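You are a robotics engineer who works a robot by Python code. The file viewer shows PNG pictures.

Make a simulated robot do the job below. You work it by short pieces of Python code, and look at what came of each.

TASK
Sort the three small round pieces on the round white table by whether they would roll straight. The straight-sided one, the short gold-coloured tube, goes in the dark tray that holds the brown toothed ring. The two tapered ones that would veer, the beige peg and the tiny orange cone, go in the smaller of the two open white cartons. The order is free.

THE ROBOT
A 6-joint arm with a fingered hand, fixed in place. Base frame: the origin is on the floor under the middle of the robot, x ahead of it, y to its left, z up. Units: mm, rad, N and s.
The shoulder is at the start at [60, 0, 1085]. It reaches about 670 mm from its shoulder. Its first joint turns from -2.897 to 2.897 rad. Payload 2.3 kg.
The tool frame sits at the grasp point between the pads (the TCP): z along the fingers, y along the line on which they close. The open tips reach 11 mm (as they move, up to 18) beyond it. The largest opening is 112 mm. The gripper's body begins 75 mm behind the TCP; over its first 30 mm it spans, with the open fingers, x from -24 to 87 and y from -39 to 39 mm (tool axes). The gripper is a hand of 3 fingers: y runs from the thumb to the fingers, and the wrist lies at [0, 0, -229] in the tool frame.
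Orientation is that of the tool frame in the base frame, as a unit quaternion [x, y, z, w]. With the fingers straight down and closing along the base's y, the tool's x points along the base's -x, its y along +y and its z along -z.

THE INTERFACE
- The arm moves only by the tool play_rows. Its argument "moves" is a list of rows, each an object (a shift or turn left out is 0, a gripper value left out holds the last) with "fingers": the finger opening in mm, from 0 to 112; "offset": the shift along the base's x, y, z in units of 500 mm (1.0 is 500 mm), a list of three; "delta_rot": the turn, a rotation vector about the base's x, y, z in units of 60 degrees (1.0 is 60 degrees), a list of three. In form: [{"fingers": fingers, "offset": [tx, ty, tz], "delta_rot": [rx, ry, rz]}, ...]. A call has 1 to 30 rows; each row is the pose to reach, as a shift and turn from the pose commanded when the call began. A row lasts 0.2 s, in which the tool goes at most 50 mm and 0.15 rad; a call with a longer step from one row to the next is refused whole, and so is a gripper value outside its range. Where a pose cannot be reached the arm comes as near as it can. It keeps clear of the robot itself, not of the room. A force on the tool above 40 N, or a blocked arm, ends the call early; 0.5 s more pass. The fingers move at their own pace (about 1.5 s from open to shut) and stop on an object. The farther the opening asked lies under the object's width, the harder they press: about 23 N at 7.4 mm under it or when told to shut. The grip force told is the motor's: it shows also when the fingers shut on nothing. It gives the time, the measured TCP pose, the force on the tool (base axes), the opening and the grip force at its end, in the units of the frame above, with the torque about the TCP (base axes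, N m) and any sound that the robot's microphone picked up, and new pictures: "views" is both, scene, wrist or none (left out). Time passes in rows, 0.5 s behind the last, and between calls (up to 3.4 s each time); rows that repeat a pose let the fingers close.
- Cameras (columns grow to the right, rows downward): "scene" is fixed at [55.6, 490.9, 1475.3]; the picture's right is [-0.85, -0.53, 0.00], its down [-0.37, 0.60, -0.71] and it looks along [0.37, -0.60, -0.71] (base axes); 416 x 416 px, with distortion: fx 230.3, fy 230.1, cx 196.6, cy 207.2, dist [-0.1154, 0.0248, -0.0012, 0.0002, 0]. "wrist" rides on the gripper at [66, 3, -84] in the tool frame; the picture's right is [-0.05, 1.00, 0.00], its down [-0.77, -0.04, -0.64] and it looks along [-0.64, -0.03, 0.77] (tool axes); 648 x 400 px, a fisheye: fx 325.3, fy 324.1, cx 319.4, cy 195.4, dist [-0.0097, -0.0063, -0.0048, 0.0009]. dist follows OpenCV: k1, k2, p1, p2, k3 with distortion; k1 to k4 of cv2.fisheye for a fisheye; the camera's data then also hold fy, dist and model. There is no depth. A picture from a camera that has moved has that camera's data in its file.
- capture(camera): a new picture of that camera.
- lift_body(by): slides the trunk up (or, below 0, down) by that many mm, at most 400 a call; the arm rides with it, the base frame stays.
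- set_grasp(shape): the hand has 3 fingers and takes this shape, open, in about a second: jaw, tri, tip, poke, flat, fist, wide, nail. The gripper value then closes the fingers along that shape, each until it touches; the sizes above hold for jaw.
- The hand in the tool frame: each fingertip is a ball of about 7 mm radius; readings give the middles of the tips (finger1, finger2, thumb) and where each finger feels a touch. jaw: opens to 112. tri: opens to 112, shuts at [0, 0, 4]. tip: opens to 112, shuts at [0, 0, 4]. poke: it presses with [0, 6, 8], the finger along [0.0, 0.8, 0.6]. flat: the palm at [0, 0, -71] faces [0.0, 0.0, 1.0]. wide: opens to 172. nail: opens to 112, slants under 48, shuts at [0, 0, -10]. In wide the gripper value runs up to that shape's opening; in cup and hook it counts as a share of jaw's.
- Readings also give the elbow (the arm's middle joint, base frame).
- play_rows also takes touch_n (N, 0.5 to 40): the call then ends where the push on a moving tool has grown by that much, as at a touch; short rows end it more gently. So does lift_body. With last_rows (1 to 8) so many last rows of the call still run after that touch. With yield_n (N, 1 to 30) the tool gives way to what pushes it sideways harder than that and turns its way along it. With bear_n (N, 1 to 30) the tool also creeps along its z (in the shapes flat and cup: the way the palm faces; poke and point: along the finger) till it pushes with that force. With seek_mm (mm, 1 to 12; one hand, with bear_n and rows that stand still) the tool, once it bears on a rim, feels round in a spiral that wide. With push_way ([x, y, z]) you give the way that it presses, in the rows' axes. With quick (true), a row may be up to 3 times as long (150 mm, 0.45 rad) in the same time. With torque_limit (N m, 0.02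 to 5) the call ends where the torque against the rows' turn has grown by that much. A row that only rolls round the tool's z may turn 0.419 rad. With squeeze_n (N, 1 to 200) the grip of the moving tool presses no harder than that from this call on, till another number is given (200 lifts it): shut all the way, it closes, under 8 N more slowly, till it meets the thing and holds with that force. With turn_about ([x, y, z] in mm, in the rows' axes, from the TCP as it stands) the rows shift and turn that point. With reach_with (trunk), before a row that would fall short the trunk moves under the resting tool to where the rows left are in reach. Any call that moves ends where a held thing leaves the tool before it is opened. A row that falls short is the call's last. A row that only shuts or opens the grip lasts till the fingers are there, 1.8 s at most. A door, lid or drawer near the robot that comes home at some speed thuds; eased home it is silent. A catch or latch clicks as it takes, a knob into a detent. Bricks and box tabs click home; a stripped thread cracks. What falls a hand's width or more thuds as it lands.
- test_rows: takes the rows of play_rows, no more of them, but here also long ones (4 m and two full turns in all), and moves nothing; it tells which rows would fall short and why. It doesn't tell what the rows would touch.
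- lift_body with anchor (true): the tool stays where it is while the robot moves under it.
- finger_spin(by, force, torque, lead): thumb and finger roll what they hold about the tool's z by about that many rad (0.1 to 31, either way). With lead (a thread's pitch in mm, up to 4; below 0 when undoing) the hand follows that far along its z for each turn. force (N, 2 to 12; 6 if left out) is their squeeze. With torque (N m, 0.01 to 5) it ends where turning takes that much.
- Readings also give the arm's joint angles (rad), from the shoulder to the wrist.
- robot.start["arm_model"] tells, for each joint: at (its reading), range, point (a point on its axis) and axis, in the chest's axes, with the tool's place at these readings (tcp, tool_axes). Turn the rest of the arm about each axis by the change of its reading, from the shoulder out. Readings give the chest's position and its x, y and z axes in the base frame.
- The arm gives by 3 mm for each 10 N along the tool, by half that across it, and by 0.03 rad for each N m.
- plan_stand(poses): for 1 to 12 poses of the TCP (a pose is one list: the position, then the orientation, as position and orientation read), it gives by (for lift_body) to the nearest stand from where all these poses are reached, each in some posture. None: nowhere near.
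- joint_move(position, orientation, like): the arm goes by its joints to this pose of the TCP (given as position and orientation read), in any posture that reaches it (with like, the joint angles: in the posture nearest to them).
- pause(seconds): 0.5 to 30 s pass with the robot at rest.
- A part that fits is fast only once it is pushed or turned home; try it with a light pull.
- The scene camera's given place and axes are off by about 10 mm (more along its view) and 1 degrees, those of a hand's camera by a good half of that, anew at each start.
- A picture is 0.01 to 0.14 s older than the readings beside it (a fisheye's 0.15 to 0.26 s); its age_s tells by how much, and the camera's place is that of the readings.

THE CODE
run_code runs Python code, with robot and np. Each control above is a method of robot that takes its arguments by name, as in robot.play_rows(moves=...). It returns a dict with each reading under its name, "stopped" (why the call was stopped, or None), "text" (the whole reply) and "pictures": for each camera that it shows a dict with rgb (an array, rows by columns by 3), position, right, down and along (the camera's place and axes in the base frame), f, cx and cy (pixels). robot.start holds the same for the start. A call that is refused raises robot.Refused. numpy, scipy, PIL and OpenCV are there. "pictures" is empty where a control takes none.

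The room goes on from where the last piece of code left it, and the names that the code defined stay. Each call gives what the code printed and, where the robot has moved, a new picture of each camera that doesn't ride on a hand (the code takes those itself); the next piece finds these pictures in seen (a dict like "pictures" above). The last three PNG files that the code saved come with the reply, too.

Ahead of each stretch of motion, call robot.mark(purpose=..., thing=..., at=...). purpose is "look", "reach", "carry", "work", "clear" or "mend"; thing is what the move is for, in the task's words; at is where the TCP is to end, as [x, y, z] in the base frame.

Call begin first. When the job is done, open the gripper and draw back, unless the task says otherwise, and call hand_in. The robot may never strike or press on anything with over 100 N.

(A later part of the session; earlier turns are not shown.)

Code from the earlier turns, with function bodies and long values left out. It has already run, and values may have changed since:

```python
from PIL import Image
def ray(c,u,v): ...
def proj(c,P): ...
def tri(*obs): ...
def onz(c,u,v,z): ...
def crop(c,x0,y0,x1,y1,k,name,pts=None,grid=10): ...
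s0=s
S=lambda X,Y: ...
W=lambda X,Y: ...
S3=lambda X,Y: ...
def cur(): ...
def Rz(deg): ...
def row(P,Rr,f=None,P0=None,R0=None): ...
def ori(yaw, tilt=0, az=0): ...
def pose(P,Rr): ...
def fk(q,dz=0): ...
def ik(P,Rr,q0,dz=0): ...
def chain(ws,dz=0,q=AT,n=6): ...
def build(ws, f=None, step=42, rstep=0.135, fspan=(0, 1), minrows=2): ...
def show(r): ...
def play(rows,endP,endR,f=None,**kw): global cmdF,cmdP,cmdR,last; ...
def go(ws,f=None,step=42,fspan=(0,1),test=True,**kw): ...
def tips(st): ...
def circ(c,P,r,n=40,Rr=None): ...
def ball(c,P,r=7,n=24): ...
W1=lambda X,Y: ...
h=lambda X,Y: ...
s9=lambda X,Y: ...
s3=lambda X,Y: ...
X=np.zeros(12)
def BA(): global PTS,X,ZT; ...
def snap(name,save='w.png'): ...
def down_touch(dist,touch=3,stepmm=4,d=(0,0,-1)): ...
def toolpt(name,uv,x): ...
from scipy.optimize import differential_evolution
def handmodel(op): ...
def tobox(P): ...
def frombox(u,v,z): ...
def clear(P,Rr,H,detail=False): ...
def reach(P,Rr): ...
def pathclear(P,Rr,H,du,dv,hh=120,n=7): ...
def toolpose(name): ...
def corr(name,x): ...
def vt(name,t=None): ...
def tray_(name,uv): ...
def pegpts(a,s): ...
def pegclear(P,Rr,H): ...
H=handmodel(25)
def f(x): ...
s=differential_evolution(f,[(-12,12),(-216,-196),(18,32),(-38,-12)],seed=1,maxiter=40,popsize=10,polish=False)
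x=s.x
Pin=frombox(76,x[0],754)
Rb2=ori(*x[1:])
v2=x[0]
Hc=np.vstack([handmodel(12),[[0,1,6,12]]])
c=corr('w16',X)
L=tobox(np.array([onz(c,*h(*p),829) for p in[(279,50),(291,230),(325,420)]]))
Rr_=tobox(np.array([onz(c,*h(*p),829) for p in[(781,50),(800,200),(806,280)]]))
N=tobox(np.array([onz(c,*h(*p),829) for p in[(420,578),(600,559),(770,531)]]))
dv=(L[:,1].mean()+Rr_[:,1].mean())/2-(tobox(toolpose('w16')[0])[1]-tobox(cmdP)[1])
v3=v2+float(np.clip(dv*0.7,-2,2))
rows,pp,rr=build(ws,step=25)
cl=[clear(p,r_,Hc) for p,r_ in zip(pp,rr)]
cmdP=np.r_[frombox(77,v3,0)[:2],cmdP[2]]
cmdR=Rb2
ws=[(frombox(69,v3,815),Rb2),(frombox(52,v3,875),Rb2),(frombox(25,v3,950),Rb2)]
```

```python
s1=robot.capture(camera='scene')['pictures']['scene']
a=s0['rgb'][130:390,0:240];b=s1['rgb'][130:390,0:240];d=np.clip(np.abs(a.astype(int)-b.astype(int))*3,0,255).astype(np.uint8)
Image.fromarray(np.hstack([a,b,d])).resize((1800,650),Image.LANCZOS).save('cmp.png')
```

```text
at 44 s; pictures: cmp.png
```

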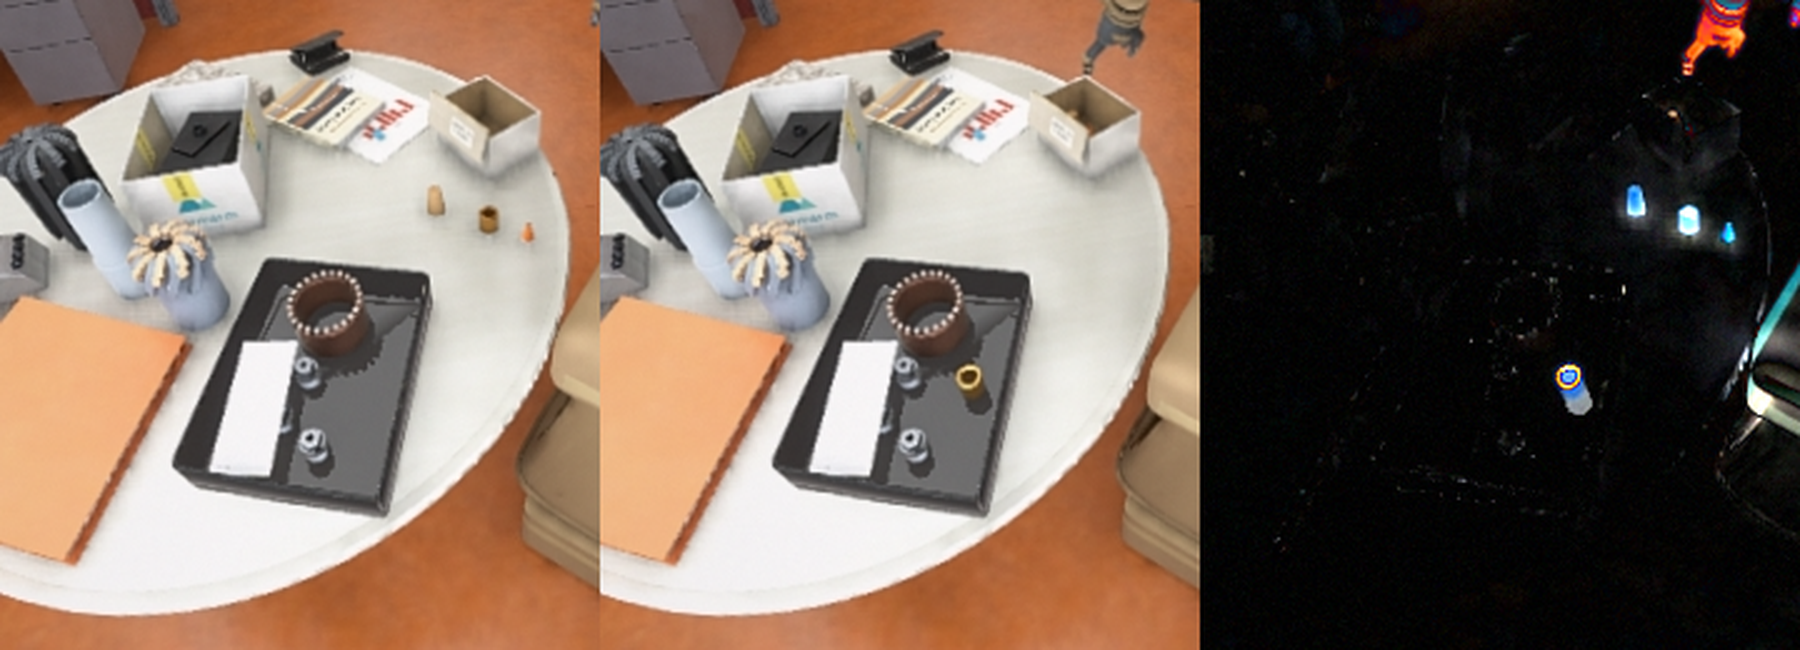

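Request:
hand_in()

```text
Handed in.
```

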